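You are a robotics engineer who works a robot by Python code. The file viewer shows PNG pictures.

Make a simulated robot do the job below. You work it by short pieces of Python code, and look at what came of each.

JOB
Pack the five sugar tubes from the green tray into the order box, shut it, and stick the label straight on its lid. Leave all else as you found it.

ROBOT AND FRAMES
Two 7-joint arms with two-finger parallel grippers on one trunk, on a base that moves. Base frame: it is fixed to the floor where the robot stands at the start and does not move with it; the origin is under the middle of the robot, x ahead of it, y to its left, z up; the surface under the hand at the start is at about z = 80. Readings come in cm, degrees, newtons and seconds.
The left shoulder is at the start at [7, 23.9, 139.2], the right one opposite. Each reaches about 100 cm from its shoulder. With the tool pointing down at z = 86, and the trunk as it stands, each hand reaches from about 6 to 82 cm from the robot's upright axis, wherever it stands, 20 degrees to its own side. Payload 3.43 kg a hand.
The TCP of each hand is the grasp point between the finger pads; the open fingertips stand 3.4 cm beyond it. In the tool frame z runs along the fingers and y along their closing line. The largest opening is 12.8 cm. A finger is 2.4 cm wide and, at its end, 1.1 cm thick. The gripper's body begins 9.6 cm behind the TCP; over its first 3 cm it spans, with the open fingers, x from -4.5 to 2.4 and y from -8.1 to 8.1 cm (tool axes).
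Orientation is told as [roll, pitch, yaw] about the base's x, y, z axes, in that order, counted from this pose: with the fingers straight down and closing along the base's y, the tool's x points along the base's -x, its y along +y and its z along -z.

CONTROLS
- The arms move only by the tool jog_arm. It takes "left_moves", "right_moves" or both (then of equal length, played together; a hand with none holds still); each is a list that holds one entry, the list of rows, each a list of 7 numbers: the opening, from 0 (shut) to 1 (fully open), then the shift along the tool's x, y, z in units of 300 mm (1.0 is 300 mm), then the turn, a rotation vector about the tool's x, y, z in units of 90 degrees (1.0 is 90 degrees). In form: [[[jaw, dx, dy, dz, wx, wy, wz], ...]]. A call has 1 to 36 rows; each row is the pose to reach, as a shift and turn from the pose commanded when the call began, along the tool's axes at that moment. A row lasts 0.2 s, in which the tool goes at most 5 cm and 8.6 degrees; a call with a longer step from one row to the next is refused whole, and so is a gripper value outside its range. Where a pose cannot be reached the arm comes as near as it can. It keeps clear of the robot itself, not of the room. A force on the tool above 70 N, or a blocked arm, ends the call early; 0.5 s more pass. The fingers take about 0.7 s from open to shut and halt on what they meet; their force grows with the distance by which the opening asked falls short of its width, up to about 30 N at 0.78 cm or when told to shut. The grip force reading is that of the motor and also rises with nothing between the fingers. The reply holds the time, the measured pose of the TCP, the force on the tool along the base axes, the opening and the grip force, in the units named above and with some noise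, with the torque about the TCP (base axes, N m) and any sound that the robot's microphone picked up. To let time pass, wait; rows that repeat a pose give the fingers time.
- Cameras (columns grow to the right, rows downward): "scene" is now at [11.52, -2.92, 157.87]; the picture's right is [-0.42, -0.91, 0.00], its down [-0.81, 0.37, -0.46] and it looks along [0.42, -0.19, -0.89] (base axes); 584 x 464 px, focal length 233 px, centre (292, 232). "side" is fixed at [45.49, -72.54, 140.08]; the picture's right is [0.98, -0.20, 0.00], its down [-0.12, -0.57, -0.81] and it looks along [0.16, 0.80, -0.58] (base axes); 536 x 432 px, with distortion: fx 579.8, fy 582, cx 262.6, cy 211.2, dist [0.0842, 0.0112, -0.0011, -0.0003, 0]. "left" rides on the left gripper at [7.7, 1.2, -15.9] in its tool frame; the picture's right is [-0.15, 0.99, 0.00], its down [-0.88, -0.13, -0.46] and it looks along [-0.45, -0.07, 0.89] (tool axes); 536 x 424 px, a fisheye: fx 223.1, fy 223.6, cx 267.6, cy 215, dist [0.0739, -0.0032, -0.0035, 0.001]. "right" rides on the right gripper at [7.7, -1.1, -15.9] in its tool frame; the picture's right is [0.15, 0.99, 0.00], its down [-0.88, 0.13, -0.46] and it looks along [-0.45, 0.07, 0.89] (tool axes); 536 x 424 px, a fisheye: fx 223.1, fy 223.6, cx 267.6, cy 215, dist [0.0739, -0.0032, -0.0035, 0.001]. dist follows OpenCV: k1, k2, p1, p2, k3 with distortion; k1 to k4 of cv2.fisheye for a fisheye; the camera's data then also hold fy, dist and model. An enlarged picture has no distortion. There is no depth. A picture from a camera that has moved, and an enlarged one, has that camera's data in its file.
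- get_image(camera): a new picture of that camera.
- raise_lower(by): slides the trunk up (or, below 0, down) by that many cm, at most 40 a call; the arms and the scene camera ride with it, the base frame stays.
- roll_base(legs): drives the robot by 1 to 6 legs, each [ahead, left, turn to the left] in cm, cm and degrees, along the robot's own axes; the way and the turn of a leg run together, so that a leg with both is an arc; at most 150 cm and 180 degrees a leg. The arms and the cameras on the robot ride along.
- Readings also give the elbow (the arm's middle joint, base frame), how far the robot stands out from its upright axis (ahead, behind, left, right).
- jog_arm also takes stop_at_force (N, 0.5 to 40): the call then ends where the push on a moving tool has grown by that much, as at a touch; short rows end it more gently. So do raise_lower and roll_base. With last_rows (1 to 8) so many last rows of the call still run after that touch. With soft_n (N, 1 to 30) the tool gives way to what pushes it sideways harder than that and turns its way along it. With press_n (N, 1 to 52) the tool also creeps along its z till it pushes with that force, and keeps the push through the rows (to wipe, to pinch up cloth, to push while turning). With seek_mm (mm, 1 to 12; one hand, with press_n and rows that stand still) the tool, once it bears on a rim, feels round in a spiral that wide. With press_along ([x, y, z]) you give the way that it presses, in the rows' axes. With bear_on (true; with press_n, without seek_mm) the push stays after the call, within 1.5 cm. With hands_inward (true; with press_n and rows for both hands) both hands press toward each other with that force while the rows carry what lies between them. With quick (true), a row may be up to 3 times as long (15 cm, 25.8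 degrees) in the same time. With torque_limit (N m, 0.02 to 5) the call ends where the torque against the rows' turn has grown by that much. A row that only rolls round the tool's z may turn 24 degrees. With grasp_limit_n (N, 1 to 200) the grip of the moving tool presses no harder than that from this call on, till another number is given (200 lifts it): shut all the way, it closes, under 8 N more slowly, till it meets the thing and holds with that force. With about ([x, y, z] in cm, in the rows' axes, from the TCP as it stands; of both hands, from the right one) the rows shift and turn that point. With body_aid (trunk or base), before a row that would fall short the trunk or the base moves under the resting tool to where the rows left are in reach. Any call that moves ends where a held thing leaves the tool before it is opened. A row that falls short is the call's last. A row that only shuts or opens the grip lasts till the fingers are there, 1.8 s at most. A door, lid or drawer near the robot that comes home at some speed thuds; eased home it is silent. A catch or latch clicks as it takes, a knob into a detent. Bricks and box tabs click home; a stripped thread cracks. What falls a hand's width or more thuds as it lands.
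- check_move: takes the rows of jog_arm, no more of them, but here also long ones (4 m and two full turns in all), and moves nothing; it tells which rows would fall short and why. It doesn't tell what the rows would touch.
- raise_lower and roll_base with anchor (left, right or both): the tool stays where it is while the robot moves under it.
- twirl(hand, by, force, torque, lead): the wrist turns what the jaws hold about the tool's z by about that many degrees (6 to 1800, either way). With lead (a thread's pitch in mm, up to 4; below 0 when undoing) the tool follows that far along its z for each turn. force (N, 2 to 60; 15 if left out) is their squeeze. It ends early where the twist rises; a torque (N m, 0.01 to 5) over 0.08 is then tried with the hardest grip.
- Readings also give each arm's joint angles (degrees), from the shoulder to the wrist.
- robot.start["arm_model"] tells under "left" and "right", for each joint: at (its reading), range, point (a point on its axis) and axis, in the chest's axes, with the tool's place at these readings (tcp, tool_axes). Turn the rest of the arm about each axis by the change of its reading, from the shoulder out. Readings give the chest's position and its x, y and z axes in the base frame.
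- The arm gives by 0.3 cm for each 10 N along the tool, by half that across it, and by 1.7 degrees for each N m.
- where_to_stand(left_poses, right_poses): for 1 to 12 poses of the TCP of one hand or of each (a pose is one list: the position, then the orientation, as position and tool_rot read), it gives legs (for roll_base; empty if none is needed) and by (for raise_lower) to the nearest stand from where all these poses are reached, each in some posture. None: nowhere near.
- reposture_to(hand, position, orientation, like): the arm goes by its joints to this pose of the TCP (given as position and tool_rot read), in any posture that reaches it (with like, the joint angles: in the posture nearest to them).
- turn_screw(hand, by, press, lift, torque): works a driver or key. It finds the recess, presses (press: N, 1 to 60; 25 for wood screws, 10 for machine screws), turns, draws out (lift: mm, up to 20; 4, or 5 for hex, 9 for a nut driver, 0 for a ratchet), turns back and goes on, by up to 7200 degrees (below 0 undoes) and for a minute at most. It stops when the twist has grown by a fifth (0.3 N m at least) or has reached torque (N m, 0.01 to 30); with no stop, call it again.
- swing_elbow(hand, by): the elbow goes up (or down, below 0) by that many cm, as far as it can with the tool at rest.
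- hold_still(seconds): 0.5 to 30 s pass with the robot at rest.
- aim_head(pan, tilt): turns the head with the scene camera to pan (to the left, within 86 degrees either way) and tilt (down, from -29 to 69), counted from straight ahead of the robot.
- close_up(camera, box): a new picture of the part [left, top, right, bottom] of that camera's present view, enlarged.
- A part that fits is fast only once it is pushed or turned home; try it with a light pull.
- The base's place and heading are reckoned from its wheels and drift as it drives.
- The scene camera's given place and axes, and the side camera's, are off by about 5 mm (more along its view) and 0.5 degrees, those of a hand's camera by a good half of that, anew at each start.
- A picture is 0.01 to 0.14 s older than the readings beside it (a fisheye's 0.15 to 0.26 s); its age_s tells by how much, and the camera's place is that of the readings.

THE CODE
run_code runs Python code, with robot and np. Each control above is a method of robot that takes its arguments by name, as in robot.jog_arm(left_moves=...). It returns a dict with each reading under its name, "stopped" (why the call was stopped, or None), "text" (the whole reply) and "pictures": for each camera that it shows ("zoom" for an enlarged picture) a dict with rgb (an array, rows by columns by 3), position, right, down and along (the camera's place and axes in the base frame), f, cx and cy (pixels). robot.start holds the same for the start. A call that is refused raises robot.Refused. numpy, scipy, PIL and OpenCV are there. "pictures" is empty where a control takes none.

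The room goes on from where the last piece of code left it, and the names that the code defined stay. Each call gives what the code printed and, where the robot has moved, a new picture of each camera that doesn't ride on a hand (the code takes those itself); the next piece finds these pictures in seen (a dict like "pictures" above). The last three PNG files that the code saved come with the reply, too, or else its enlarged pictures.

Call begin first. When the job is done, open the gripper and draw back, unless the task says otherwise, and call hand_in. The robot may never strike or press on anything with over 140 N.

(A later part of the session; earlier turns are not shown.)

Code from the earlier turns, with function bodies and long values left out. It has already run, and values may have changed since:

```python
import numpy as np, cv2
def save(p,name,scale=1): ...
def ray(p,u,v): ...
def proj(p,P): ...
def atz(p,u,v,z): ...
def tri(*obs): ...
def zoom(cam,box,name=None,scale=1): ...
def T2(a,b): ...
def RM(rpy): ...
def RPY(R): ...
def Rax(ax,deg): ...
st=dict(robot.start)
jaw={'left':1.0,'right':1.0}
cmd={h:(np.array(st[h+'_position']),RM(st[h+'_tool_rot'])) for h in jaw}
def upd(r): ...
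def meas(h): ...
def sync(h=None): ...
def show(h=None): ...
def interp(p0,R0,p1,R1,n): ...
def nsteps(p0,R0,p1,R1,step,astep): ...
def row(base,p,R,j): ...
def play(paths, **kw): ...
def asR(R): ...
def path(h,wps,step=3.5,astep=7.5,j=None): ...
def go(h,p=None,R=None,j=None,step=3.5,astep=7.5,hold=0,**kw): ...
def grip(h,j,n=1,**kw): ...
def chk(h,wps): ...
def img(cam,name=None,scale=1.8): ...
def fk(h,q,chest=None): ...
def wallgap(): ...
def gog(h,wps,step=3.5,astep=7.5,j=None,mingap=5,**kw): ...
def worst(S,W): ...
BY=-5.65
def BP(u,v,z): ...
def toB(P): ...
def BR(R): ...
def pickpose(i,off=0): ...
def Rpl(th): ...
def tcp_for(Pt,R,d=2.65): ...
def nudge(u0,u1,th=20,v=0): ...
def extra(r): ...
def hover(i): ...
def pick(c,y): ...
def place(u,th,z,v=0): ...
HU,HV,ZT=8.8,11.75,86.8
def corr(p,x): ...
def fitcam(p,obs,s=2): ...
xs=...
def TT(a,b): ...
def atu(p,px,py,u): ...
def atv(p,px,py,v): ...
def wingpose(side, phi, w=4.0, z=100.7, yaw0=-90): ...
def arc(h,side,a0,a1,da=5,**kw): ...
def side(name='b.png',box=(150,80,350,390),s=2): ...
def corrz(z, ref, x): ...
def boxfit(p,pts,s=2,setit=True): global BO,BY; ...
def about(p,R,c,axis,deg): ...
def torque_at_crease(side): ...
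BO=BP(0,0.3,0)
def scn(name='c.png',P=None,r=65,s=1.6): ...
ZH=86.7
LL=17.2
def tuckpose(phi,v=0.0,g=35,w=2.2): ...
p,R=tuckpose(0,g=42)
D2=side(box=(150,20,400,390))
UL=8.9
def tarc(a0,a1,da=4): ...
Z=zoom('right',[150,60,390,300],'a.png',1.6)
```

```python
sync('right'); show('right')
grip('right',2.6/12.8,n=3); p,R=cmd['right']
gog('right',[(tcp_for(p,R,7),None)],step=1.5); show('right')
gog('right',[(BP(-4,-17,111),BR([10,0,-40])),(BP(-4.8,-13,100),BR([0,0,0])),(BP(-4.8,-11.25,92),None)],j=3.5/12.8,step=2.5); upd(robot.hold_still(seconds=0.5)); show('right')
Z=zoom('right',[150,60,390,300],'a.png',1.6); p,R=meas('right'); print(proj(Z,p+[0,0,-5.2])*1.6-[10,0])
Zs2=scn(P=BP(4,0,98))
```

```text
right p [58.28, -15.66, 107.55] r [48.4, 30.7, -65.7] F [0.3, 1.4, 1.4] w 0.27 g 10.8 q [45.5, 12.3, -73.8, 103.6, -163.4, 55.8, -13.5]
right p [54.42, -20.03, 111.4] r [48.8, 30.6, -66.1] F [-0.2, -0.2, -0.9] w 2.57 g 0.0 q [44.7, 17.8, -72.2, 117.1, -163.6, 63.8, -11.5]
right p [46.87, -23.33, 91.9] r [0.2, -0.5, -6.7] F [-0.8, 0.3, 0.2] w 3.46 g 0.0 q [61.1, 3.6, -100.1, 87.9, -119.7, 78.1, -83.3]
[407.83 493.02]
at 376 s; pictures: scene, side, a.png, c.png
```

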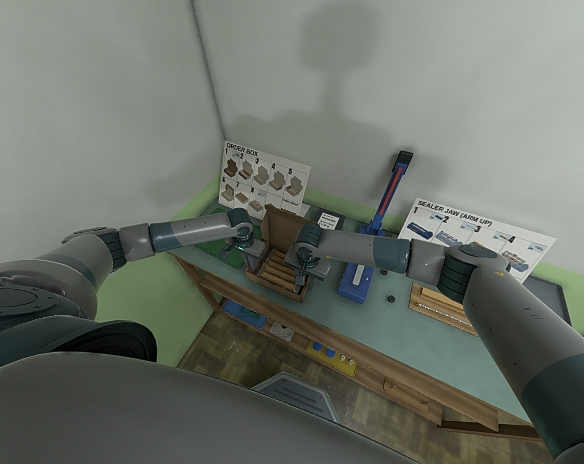

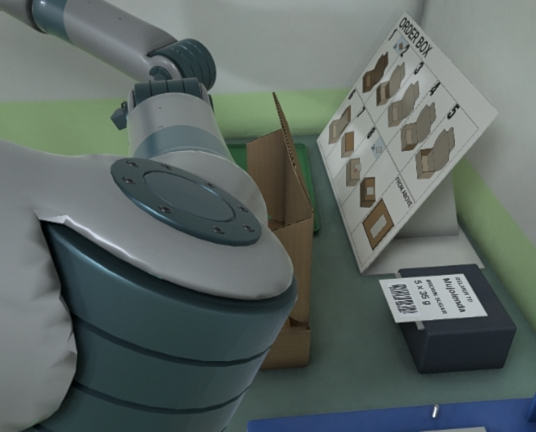

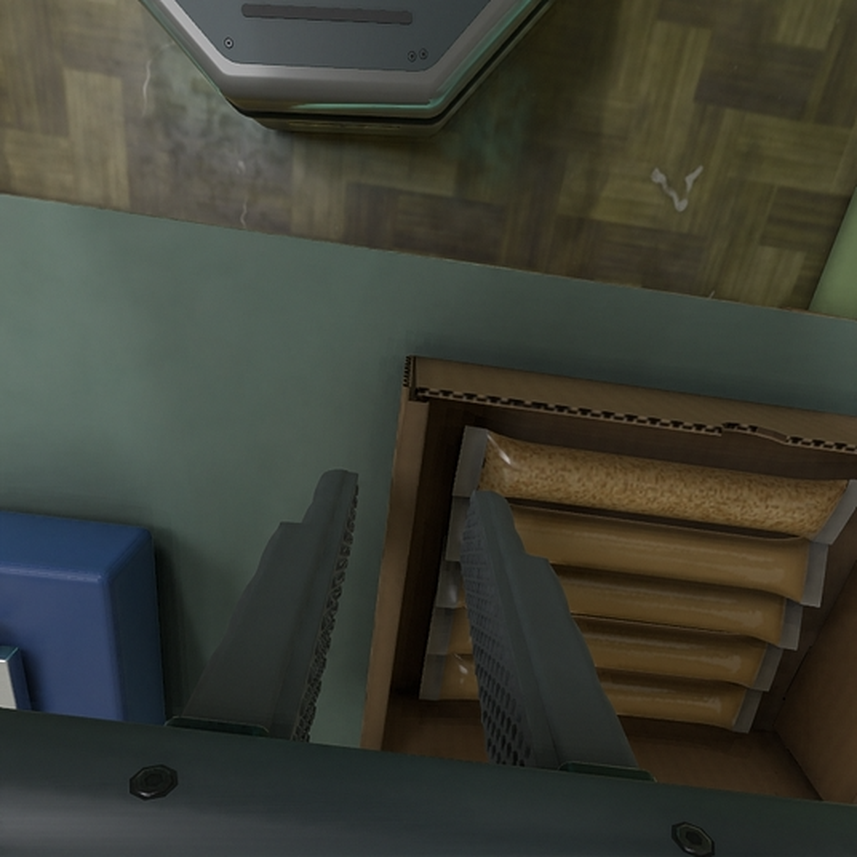

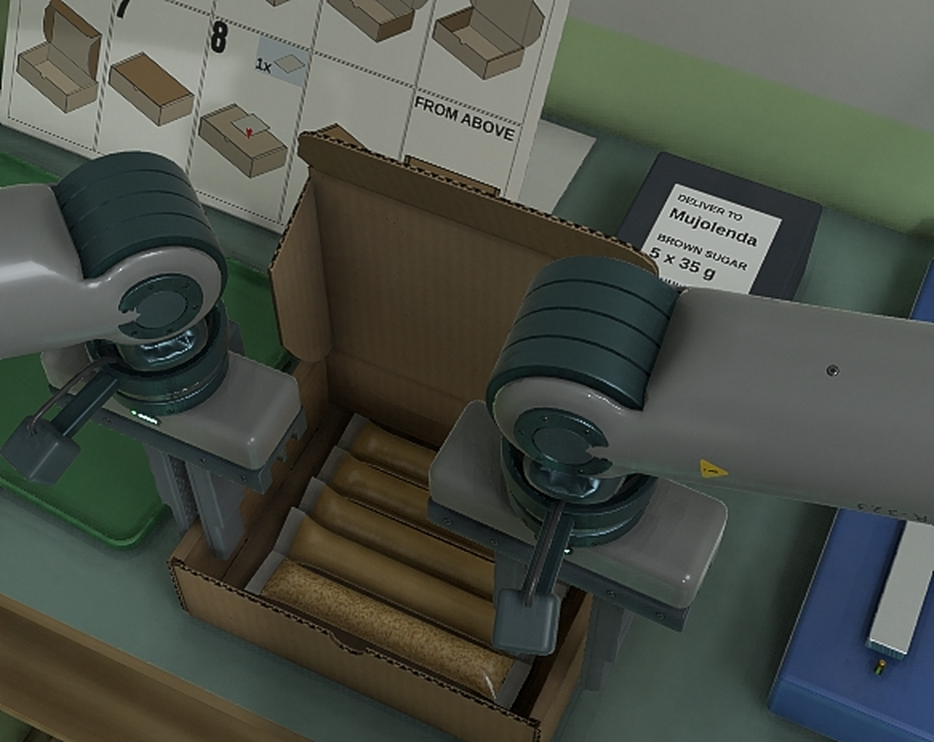

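```python
go('right',BP(-4.8,-11.3,90),step=1.5)
r=go('right',BP(-4.8,-11.3,87.1),step=1,stop_at_force=4)
grip('left',3.5/12.8,n=3)
grip('right',0,grasp_limit_n=20); upd(robot.hold_still(seconds=0.5)); show('right')
gog('left',[(cmd['left'][0]+[0,0,7],None),(BP(-6,16,108),BR([0,0,-30]))],step=2.5)
G=-15
def tp(a,back=0): 
    p,R=tuckpose(a,v=2.5,g=G,w=1.9); return tcp_for(p,R,back),R
gog('left',[(BP(-2,10,116),BR([15,0,-80])),tp(24,6)],j=2.6/12.8); upd(robot.hold_still(seconds=0.5)); show('left'); print(wallgap())
chk('left',[tp(24)]+[tp(a) for a in range(28,112,4)])
Z=zoom('left',[150,60,390,300],'a.png',1.6)
D2=side(box=(150,20,400,390))
```

```text
right p [47.0, -23.37, 87.03] r [0.2, -0.3, -6.7] F [1.1, 0.7, 0.0] w 0.87 g 20.0 q [57.8, 2.3, -102.2, 81.3, -121.7, 73.6, -86.3]
left p [57.64, -8.17, 114.15] r [25.0, -13.8, -102.7] F [-0.2, 1.0, 0.1] w 2.55 g 0.0 q [51.9, 55.8, -57.4, 120.5, 63.3, -72.8, -41.8]
8.791900000000005
every row is in reach
at 394 s; pictures: scene, side, a.png, b.png
```

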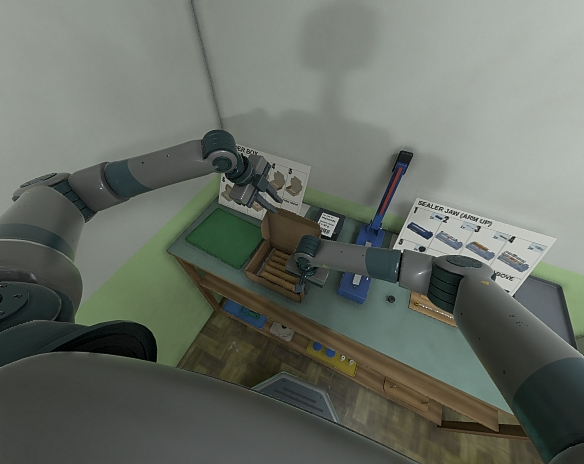

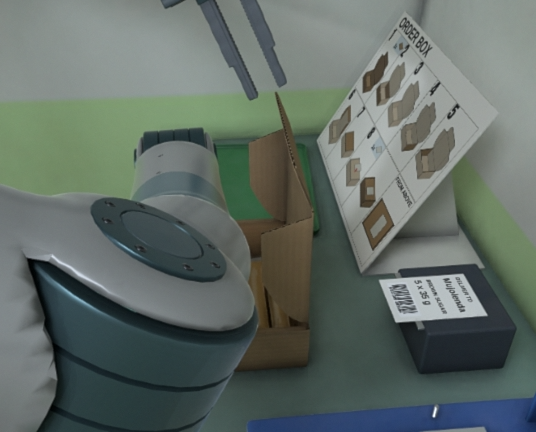

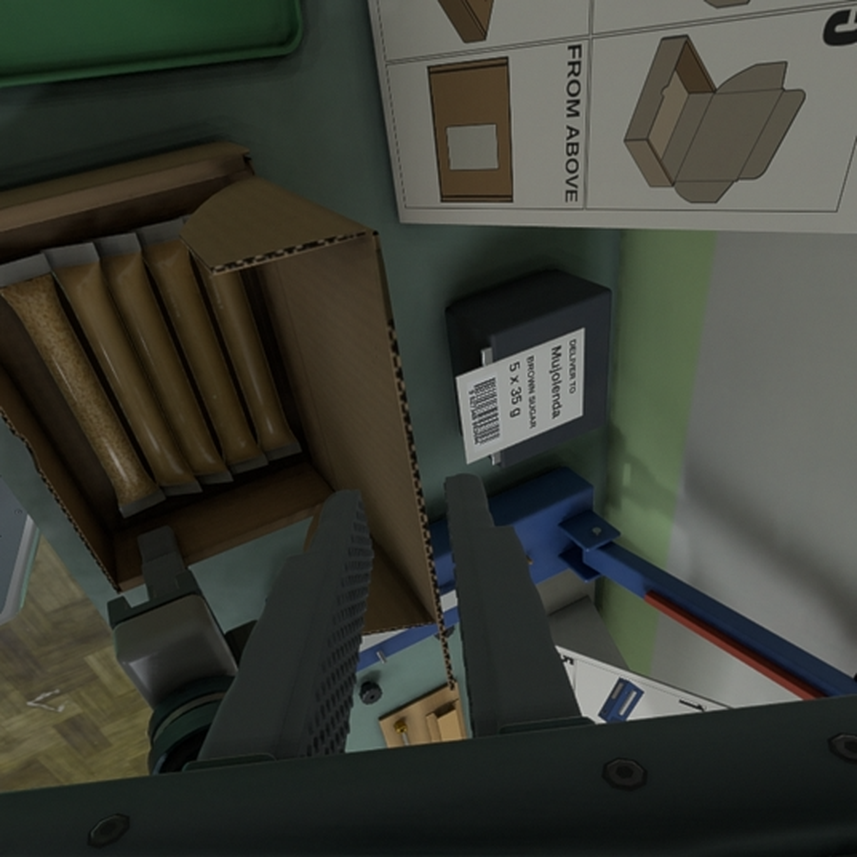

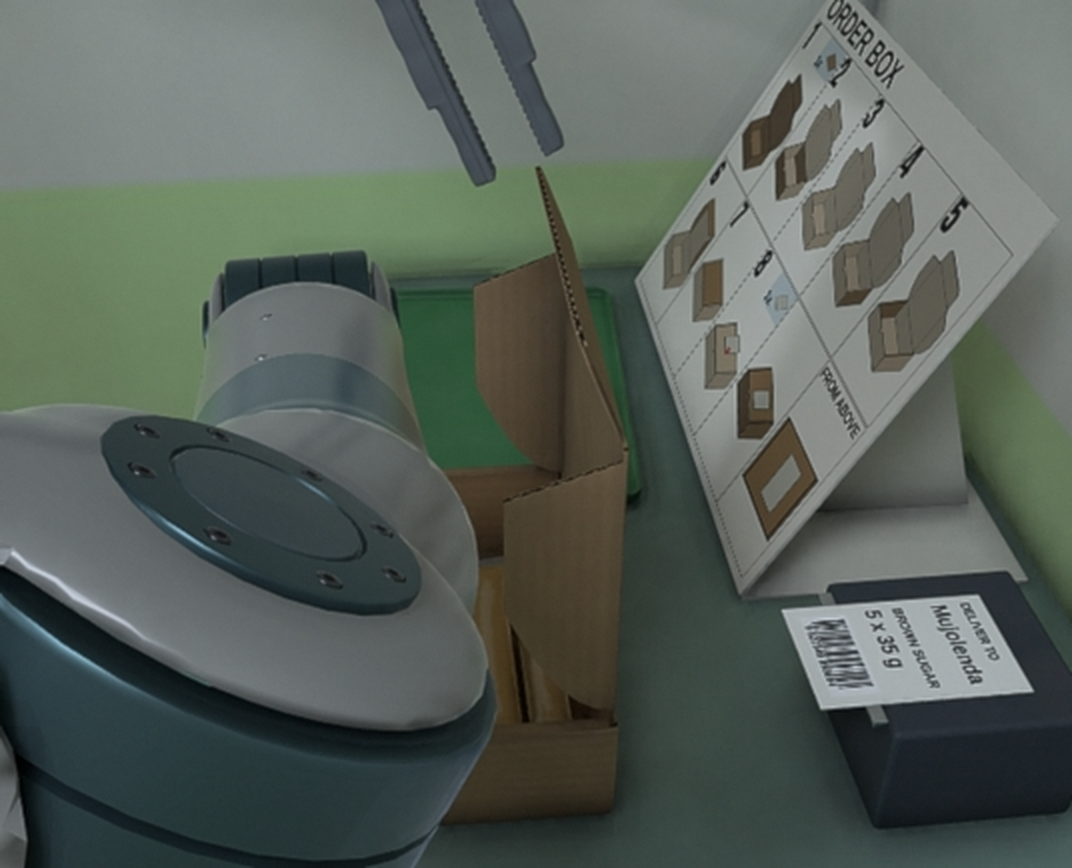

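```python
UL=9.0
go('left',*tp(22),step=1.2)
grip('left',0,grasp_limit_n=10); show('left')
def tarc(a0,a1,da=4):
    n=int(np.ceil(abs(a1-a0)/da)); return play({'left':[tp(a)+(jaw['left'],) for a in np.linspace(a0,a1,n+1)[1:]]})
for a0,a1 in [(22,38),(38,54),(54,70),(70,86),(86,102)]:
    r=tarc(a0,a1); upd(robot.hold_still(seconds=0.8)); print(a1,st.get('left_mean force'),st['left_ft_torque'],st.get('right_mean force'),st['left_joint angles'],round(wallgap(),1))
    if r['stopped'] or np.linalg.norm(st['left_mean force'])>8 or wallgap()<4 or np.linalg.norm(meas('left')[0]-cmd['left'][0])>0.6: break
Z=zoom('left',[150,60,390,300],'a.png',1.6)
D2=side(box=(150,20,400,390))
```

```text
!! off left [-0.26 -0.02  0.33]
left p [59.98, -10.13, 109.03] r [22.8, -14.2, -102.3] F [-0.6, 0.1, 0.4] w 0.19 g 20.1 q [50.1, 50.4, -59.8, 112.5, 61.0, -70.7, -44.6]
38 [-0.77, 0.17, 0.45] [0.16, 0.16, 0.02] [0.41, 0.34, 0.22] [41.4, 55.0, -59.6, 121.3, 41.0, -58.2, -38.0] 9.2
54 [-1.22, -0.55, -0.01] [0.18, 0.34, -0.05] [1.26, 0.27, 0.76] [27.8, 56.2, -55.4, 124.4, 15.2, -46.6, -30.5] 9.0
70 [-1.24, -0.09, -0.32] [0.09, 0.39, -0.21] [1.1, 0.24, 1.2] [10.6, 51.7, -44.9, 121.2, -13.7, -33.3, -22.6] 11.4
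86 [-1.17, -0.22, -0.01] [0.09, 0.34, -0.15] [1.27, 0.0, 2.06] [-5.9, 36.3, -24.6, 112.1, -41.6, -11.2, -17.4] 20.1
102 [-1.01, 0.33, 0.05] [0.17, 0.3, -0.22] [1.16, -0.13, 2.77] [-10.3, 7.8, 3.1, 98.3, -52.9, 26.9, -30.2] 38.2
at 409 s; pictures: scene, side, a.png, b.png
```

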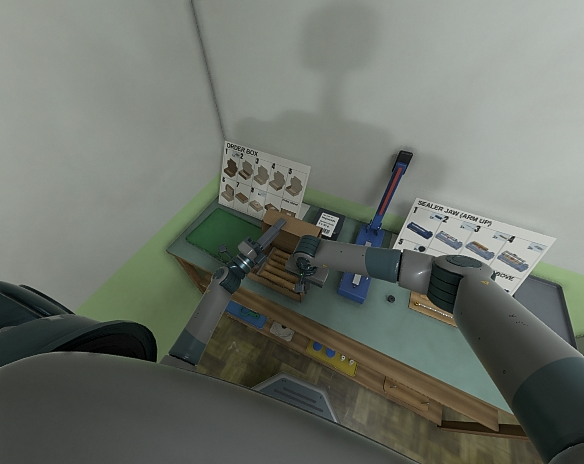

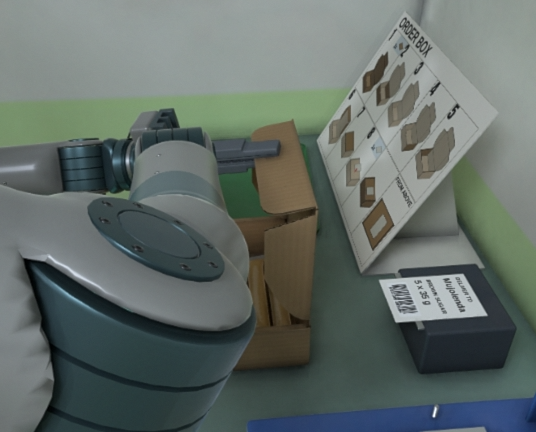

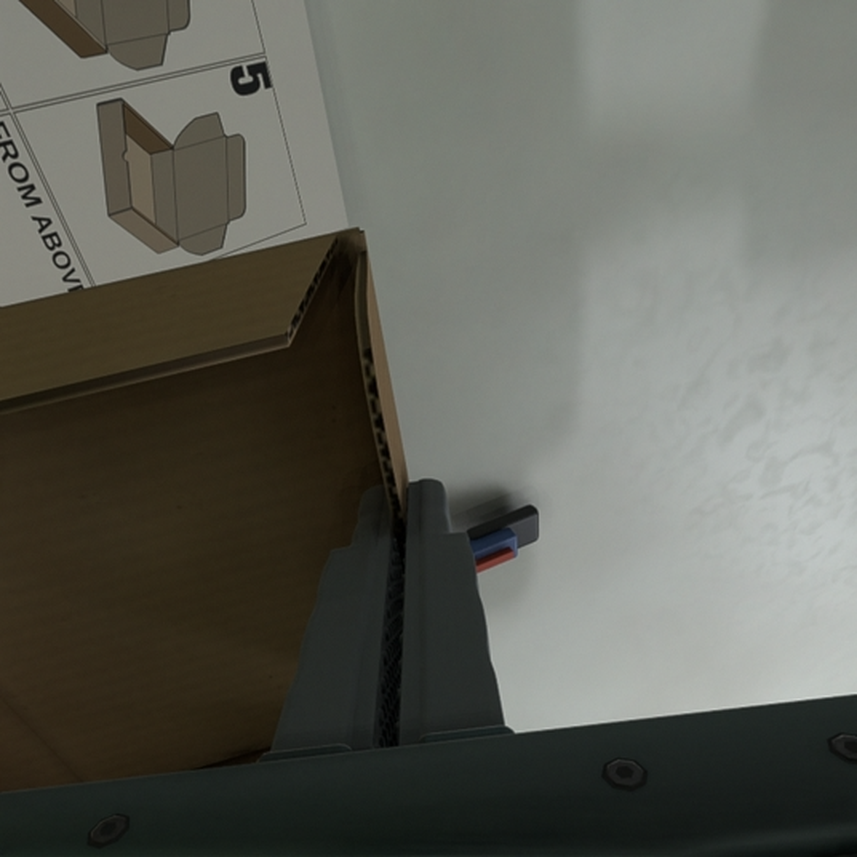

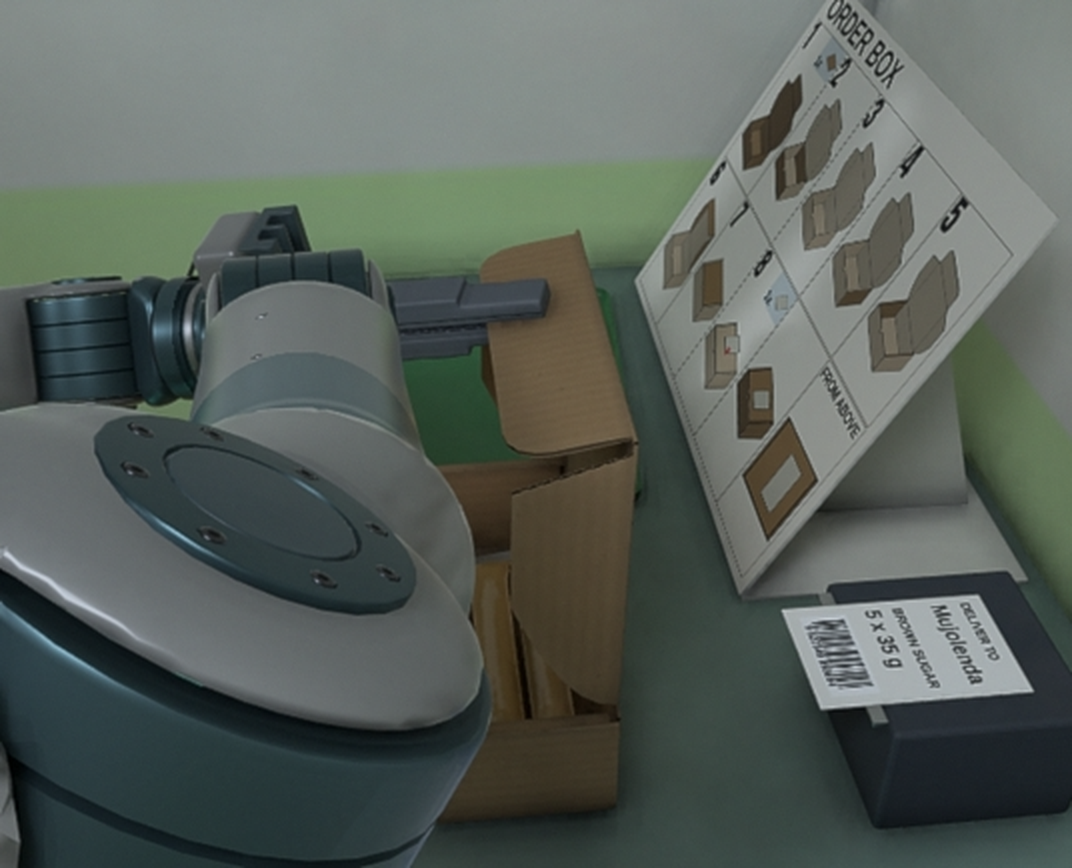

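```python
r=tarc(102,106); upd(robot.hold_still(seconds=1)); print(st['left_elbow'])
for a0,a1 in [(106,90),(90,76)]:
    r=tarc(a0,a1); upd(robot.hold_still(seconds=0.8)); print(a1,st.get('left_mean force'),st['left_ft_torque'],st['left_joint angles'],round(wallgap(),1))
grip('left',3/12.8,n=4); upd(robot.hold_still(seconds=0.8))
gog('left',[tp(76,7)],step=1.5); show('left')
Z=zoom('left',[150,60,390,300],'a.png',1.6)
D2=side(box=(150,20,400,390))
```

```text
[2.66, -5.55, 102.53]
90 [-0.45, -2.13, 0.04] [0.06, 0.2, 0.21] [-9.1, 28.4, -17.0, 108.8, -55.8, -2.7, -10.6] 24.8
76 [0.28, 0.03, -0.17] [0.08, 0.14, 0.19] [8.2, 50.4, -45.4, 118.5, -31.7, -29.9, -10.4] 12.3
left p [50.83, -7.2, 106.91] r [76.4, -3.8, -111.0] F [-0.9, -0.4, 0.4] w 3.02 g 0.1 q [-4.0, 56.2, -38.3, 126.6, -37.8, -29.6, -5.4]
at 421 s; pictures: scene, side, a.png, b.png
```

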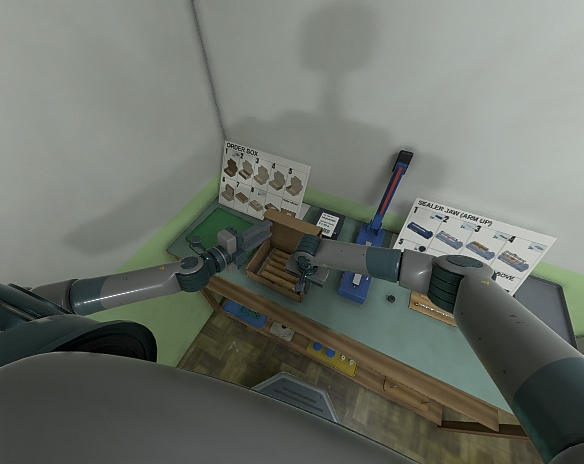

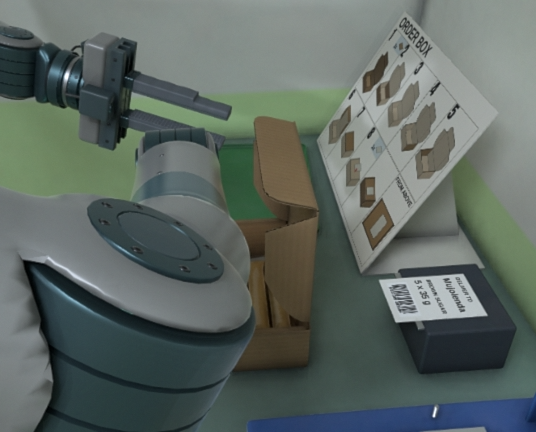

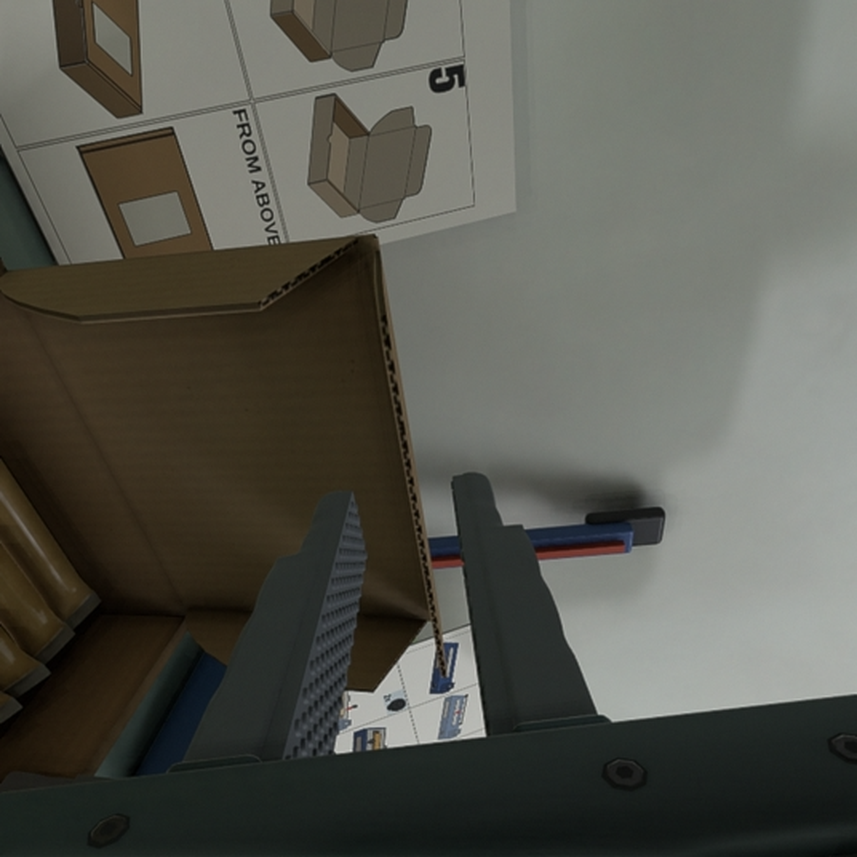

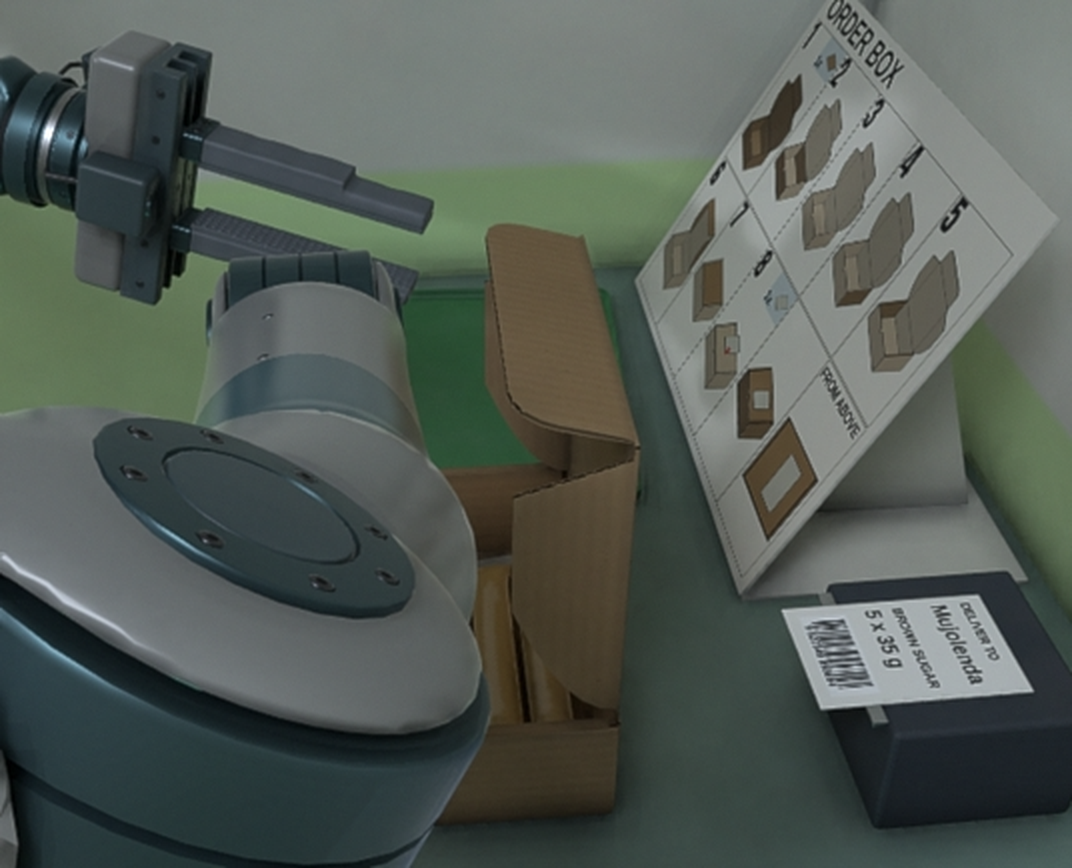

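```python
gog('left',[(BP(0,3,113),Rpl(45)),(BP(5.2,0,113),Rpl(0))],step=2.5,astep=6); show('left'); print(wallgap())
grip('right',3.5/12.8,n=3)
gog('right',[(cmd['right'][0]+[0,0,6],None),(BP(-15,-11,96),BR([0,-15,0]))],step=2.5)
upd(robot.hold_still(seconds=0.5))
Rf=BR([0,-30,0])
chk('right',[(tcp_for(BP(-13,0,90),Rf,3.4),Rf),(tcp_for(BP(-10.2,0,83),Rf,3.4),Rf)])
gog('right',[(tcp_for(BP(-14,-2,90),Rf,3.4),Rf),(tcp_for(BP(-12,0,83.5),Rf,3.4),Rf)],j=0.8,step=2.5); upd(robot.hold_still(seconds=0.5)); show('right')
Z=zoom('right',[110,100,430,340],'a.png',1.8)
ZL=zoom('left',[130,60,400,300],'c.png',1.6)
D2=side()
```

```text
left p [57.79, -13.22, 113.24] r [-0.2, -0.2, -96.3] F [-0.3, 0.4, -0.6] w 3.02 g 0.2 q [63.1, 36.4, -64.1, 105.2, 71.3, -103.7, -34.6]
18.330950000000005
  !! off right [ 0.03  0.23 -0.4 ]
every row is in reach
right p [39.49, -11.07, 86.3] r [0.4, -30.5, -6.7] F [0.3, 0.6, 0.4] w 10.26 g 0.0 q [50.3, -18.4, -117.0, 77.0, -152.8, 87.5, -58.2]
at 435 s; pictures: scene, side, a.png, c.png, b.png
```

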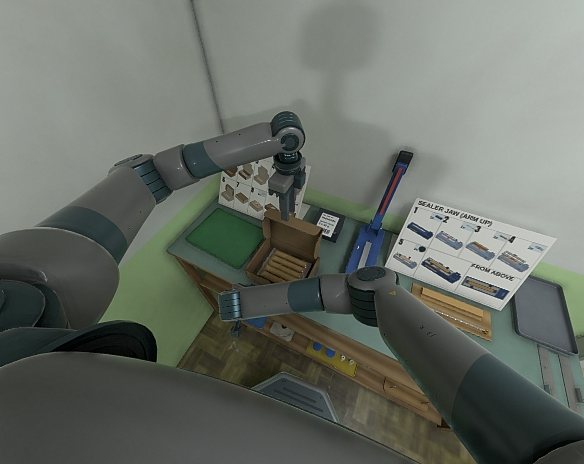

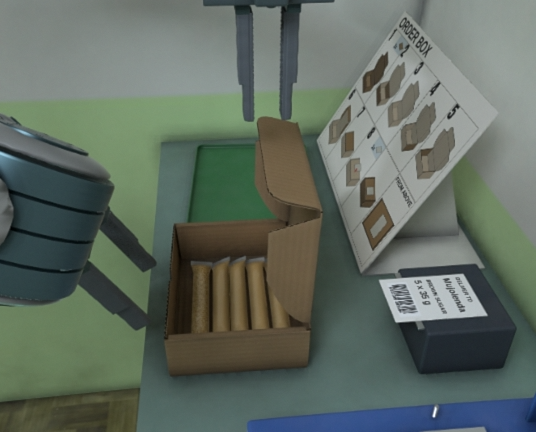

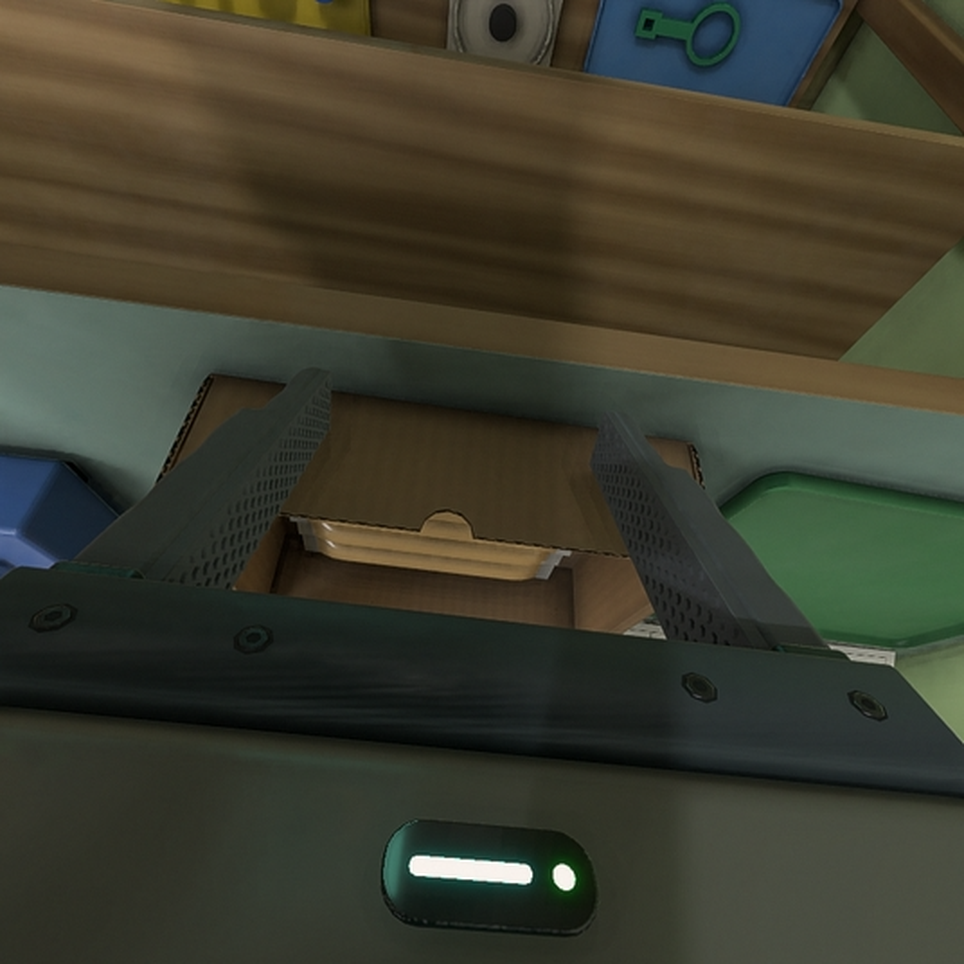

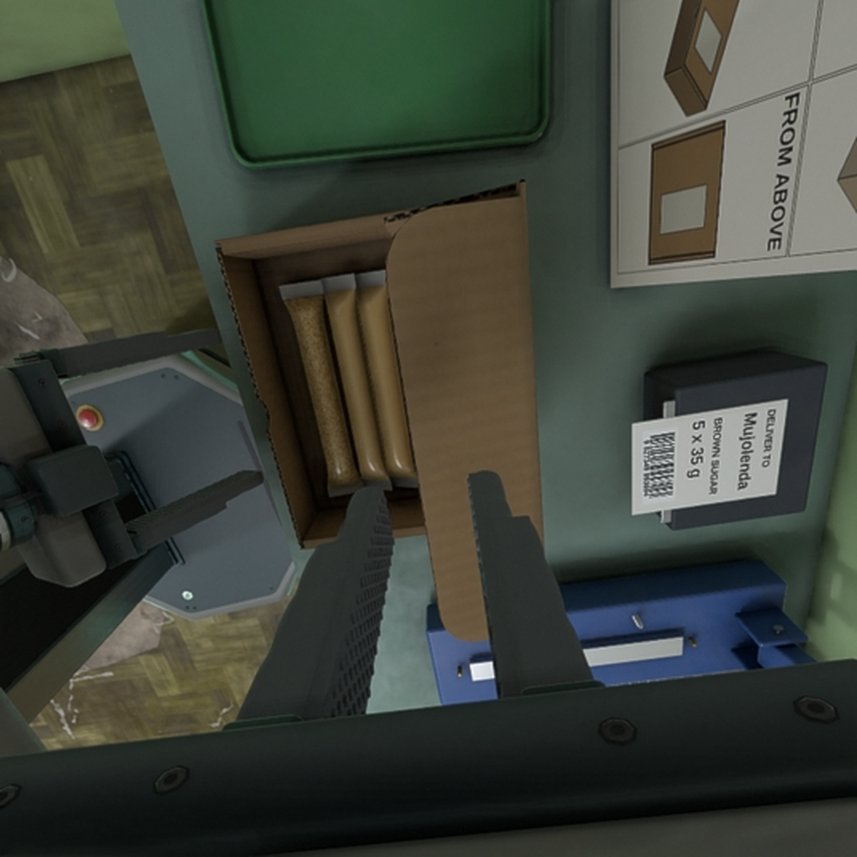

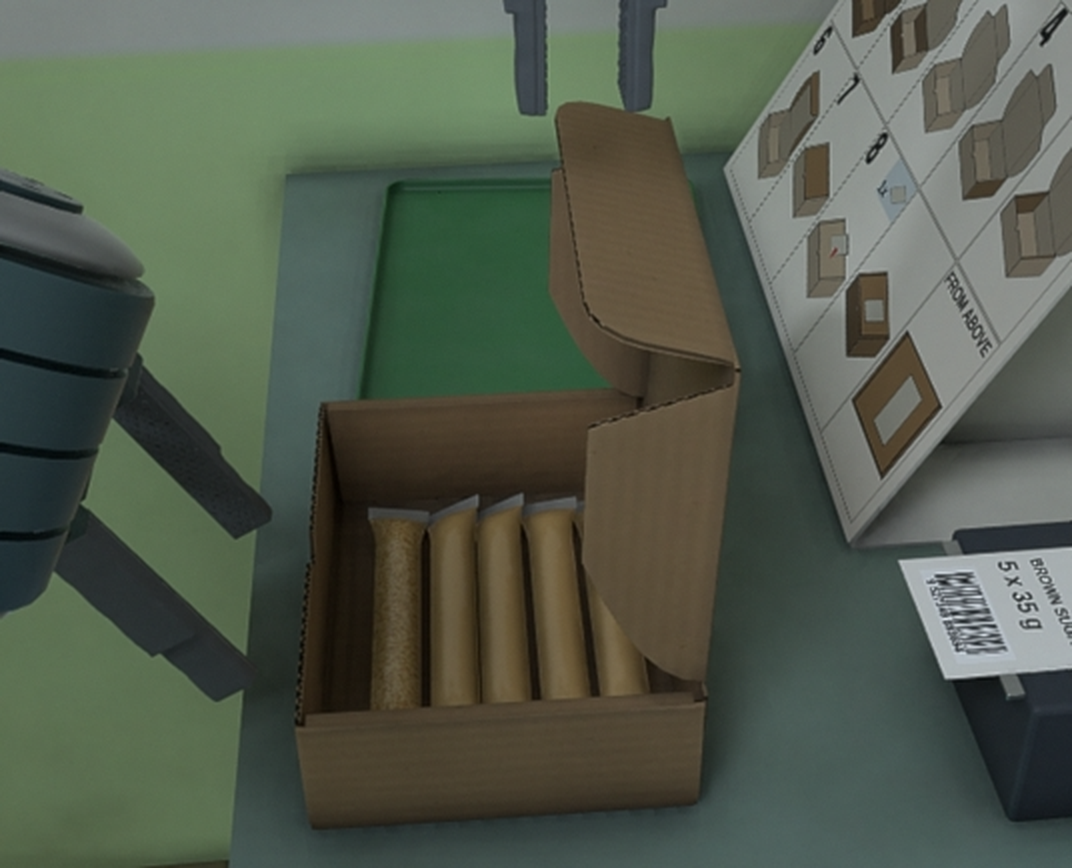

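```python
boxfit(D2,dict(FL=(321,402),FR=(296,725),BR=(706,701),FRb=(311,829),BRb=(697,802)))
print([toB(atz(ZL,u/1.6,v/1.6,ZT)) for u,v in [(215,241),(302,548)]],'corner',toB(atz(ZL,525/1.6,180/1.6,103.9)),atv(D2,739/2,370/2,-10.5), atv(D2,588/2,427/2,-10.5),st['right_elbow'])
Rf=BR([0,-30,0])
go('right',tcp_for(BP(-10.3,0,83.3),Rf,3.4),Rf,step=0.8); show('right')
UH,ZH,LL=8.65,86.75,17.0
def lidpts(al,phi,d1=3.0,d2=3.0):
    a=np.radians(al); b=np.radians(al-phi)
    A=np.array([-np.cos(a),np.sin(a)]); n1=np.array([np.sin(a),np.cos(a)]); t=np.array([-np.cos(b),np.sin(b)]); n2=np.array([np.sin(b),np.cos(b)])
    C=np.array([UH,ZH])+LL*A
    return C,C-d1*A+0.15*n1,C+d2*t+0.15*n2,C+5.5*t
def rear(P1,beta,w,v=0):
    # rear finger's inner tip edge at P1 (u,z); hand leans beta toward the robot; opening w
    b=np.radians(beta); zt=np.array([np.sin(b),-np.cos(b)]); yt=np.array([np.cos(b),np.sin(b)])
    c=P1-yt*w/2-zt*3.4
    return BP(c[0],v,c[1]),Rpl(beta),w/12.8
p,R,j=rear(np.array([10.6,100.8]),0,9)
gog('left',[(p+[0,0,8],R),(p,R)],j=j,step=2)
play({'left':[rear(lidpts(a,75)[1],0,9) for a in np.arange(96,64,-2.5)]}); upd(robot.hold_still(seconds=0.8)); print(st['left_mean force'],st['right_mean force'])
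ZL=zoom('left',[130,60,400,300],'c.png',1.6)
D2=side()
```

```text
box [ 53.17 -12.53  -7.28] res 1.27
[array([-8.98, 11.48, 86.8 ]), array([ -8.77, -11.85,  86.8 ])] corner [  9.42  10.39 103.9 ] [  9.65 -10.5  103.48] [  3.83 -10.5  101.11] [35.52, -40.39, 118.68]
  !! off right [ 0.37  0.05 -0.15]
right p [41.64, -10.96, 86.09] r [0.0, -30.4, -7.6] F [0.5, -0.2, -0.6] w 10.26 g 0.0 q [51.0, -18.6, -116.2, 73.9, -151.6, 85.5, -59.7]
[1.38, -0.22, 1.74] [-0.85, -0.01, 0.12]
at 441 s; pictures: scene, side, c.png, b.png
```

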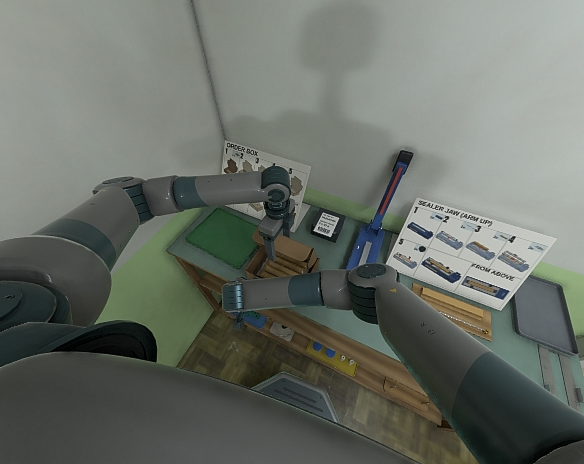

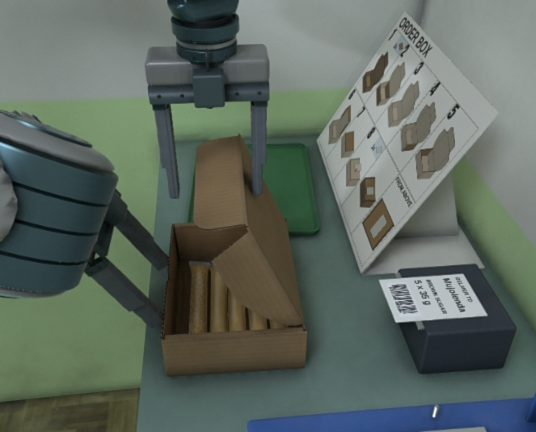

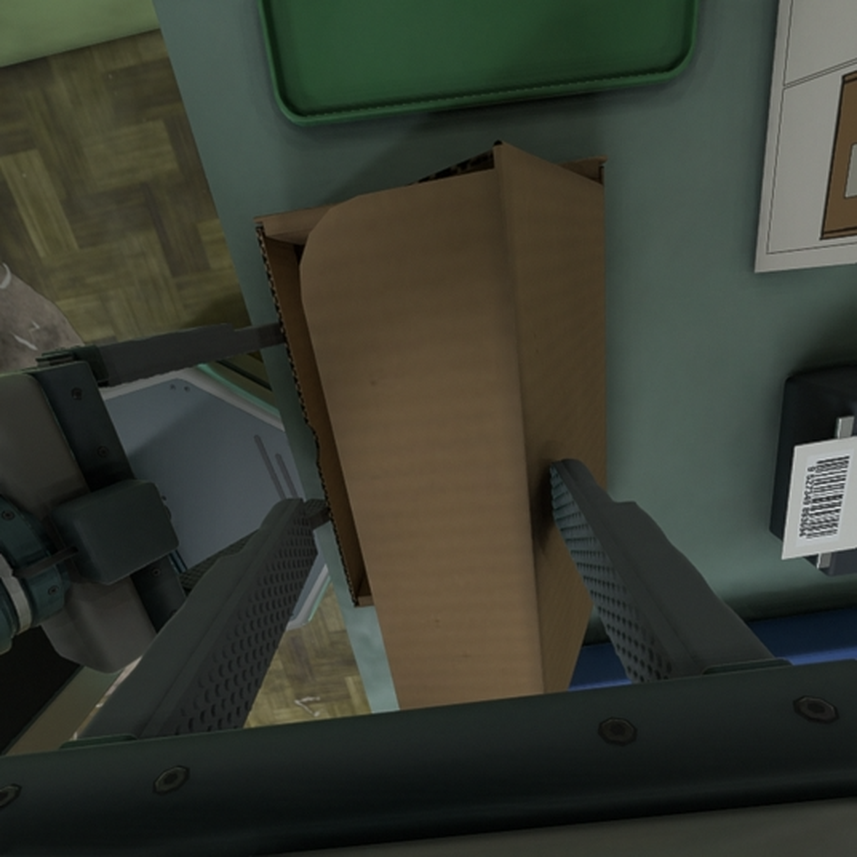

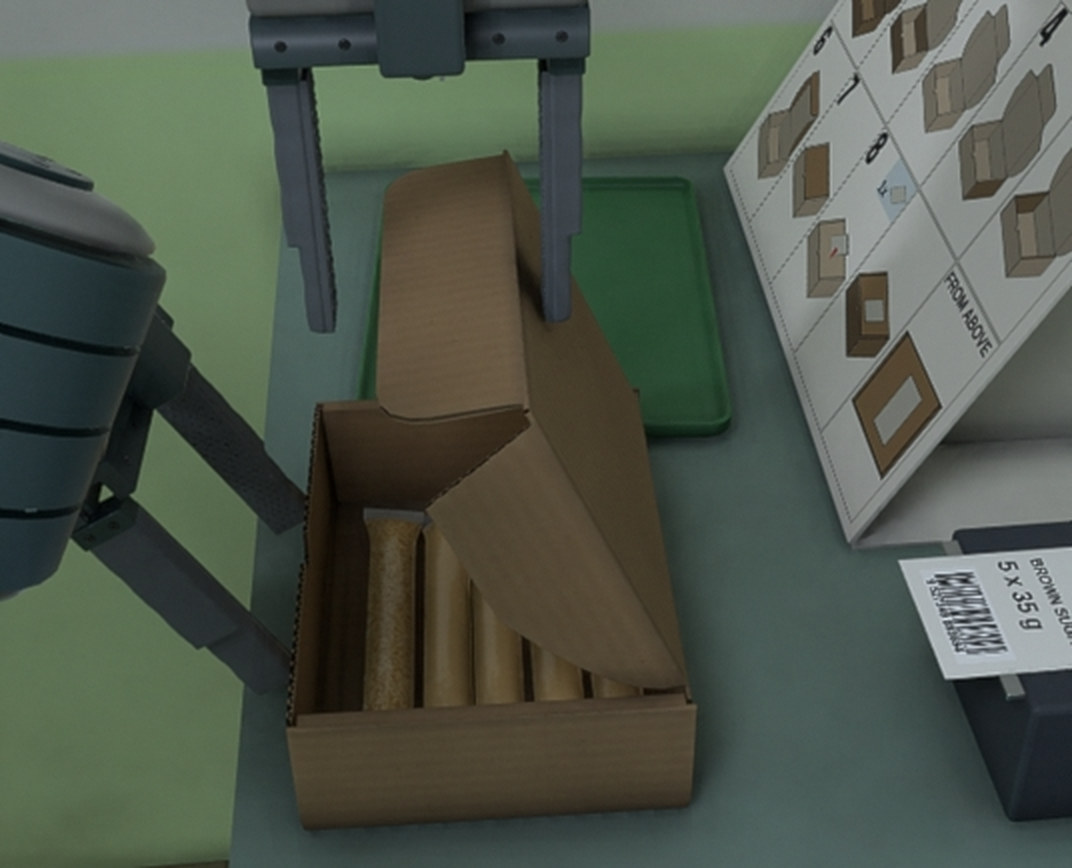

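```python
boxfit(D2,dict(FL=(315,403),FR=(286,726),BR=(695,702),FRb=(302,830),BRb=(690,803)))
for a0,a1 in [(66,56),(56,46),(46,35)]:
    r=play({'left':[rear(lidpts(a,75)[1],0,9) for a in np.linspace(a0,a1,6)[1:]]}); upd(robot.hold_still(seconds=0.8)); print(a1,st['left_mean force'],st['right_mean force'])
    if np.linalg.norm(st['left_mean force'])>5: break
ZL=zoom('left',[130,60,400,300],'c.png',1.6)
Z=zoom('right',[110,100,430,340],'a.png',1.8)
D2=side()
```

```text
box [ 52.79 -12.51  -7.41] res 0.88
56 [1.96, -0.53, 0.17] [-1.83, 0.36, -0.13]
46 [1.31, 0.2, 1.07] [-0.97, 0.04, -0.36]
  !! off left [ 0.11 -0.08  0.41]
35 [4.59, -0.79, 5.61] [-4.28, 0.56, -4.23]
at 448 s; pictures: scene, side, c.png, a.png, b.png
```

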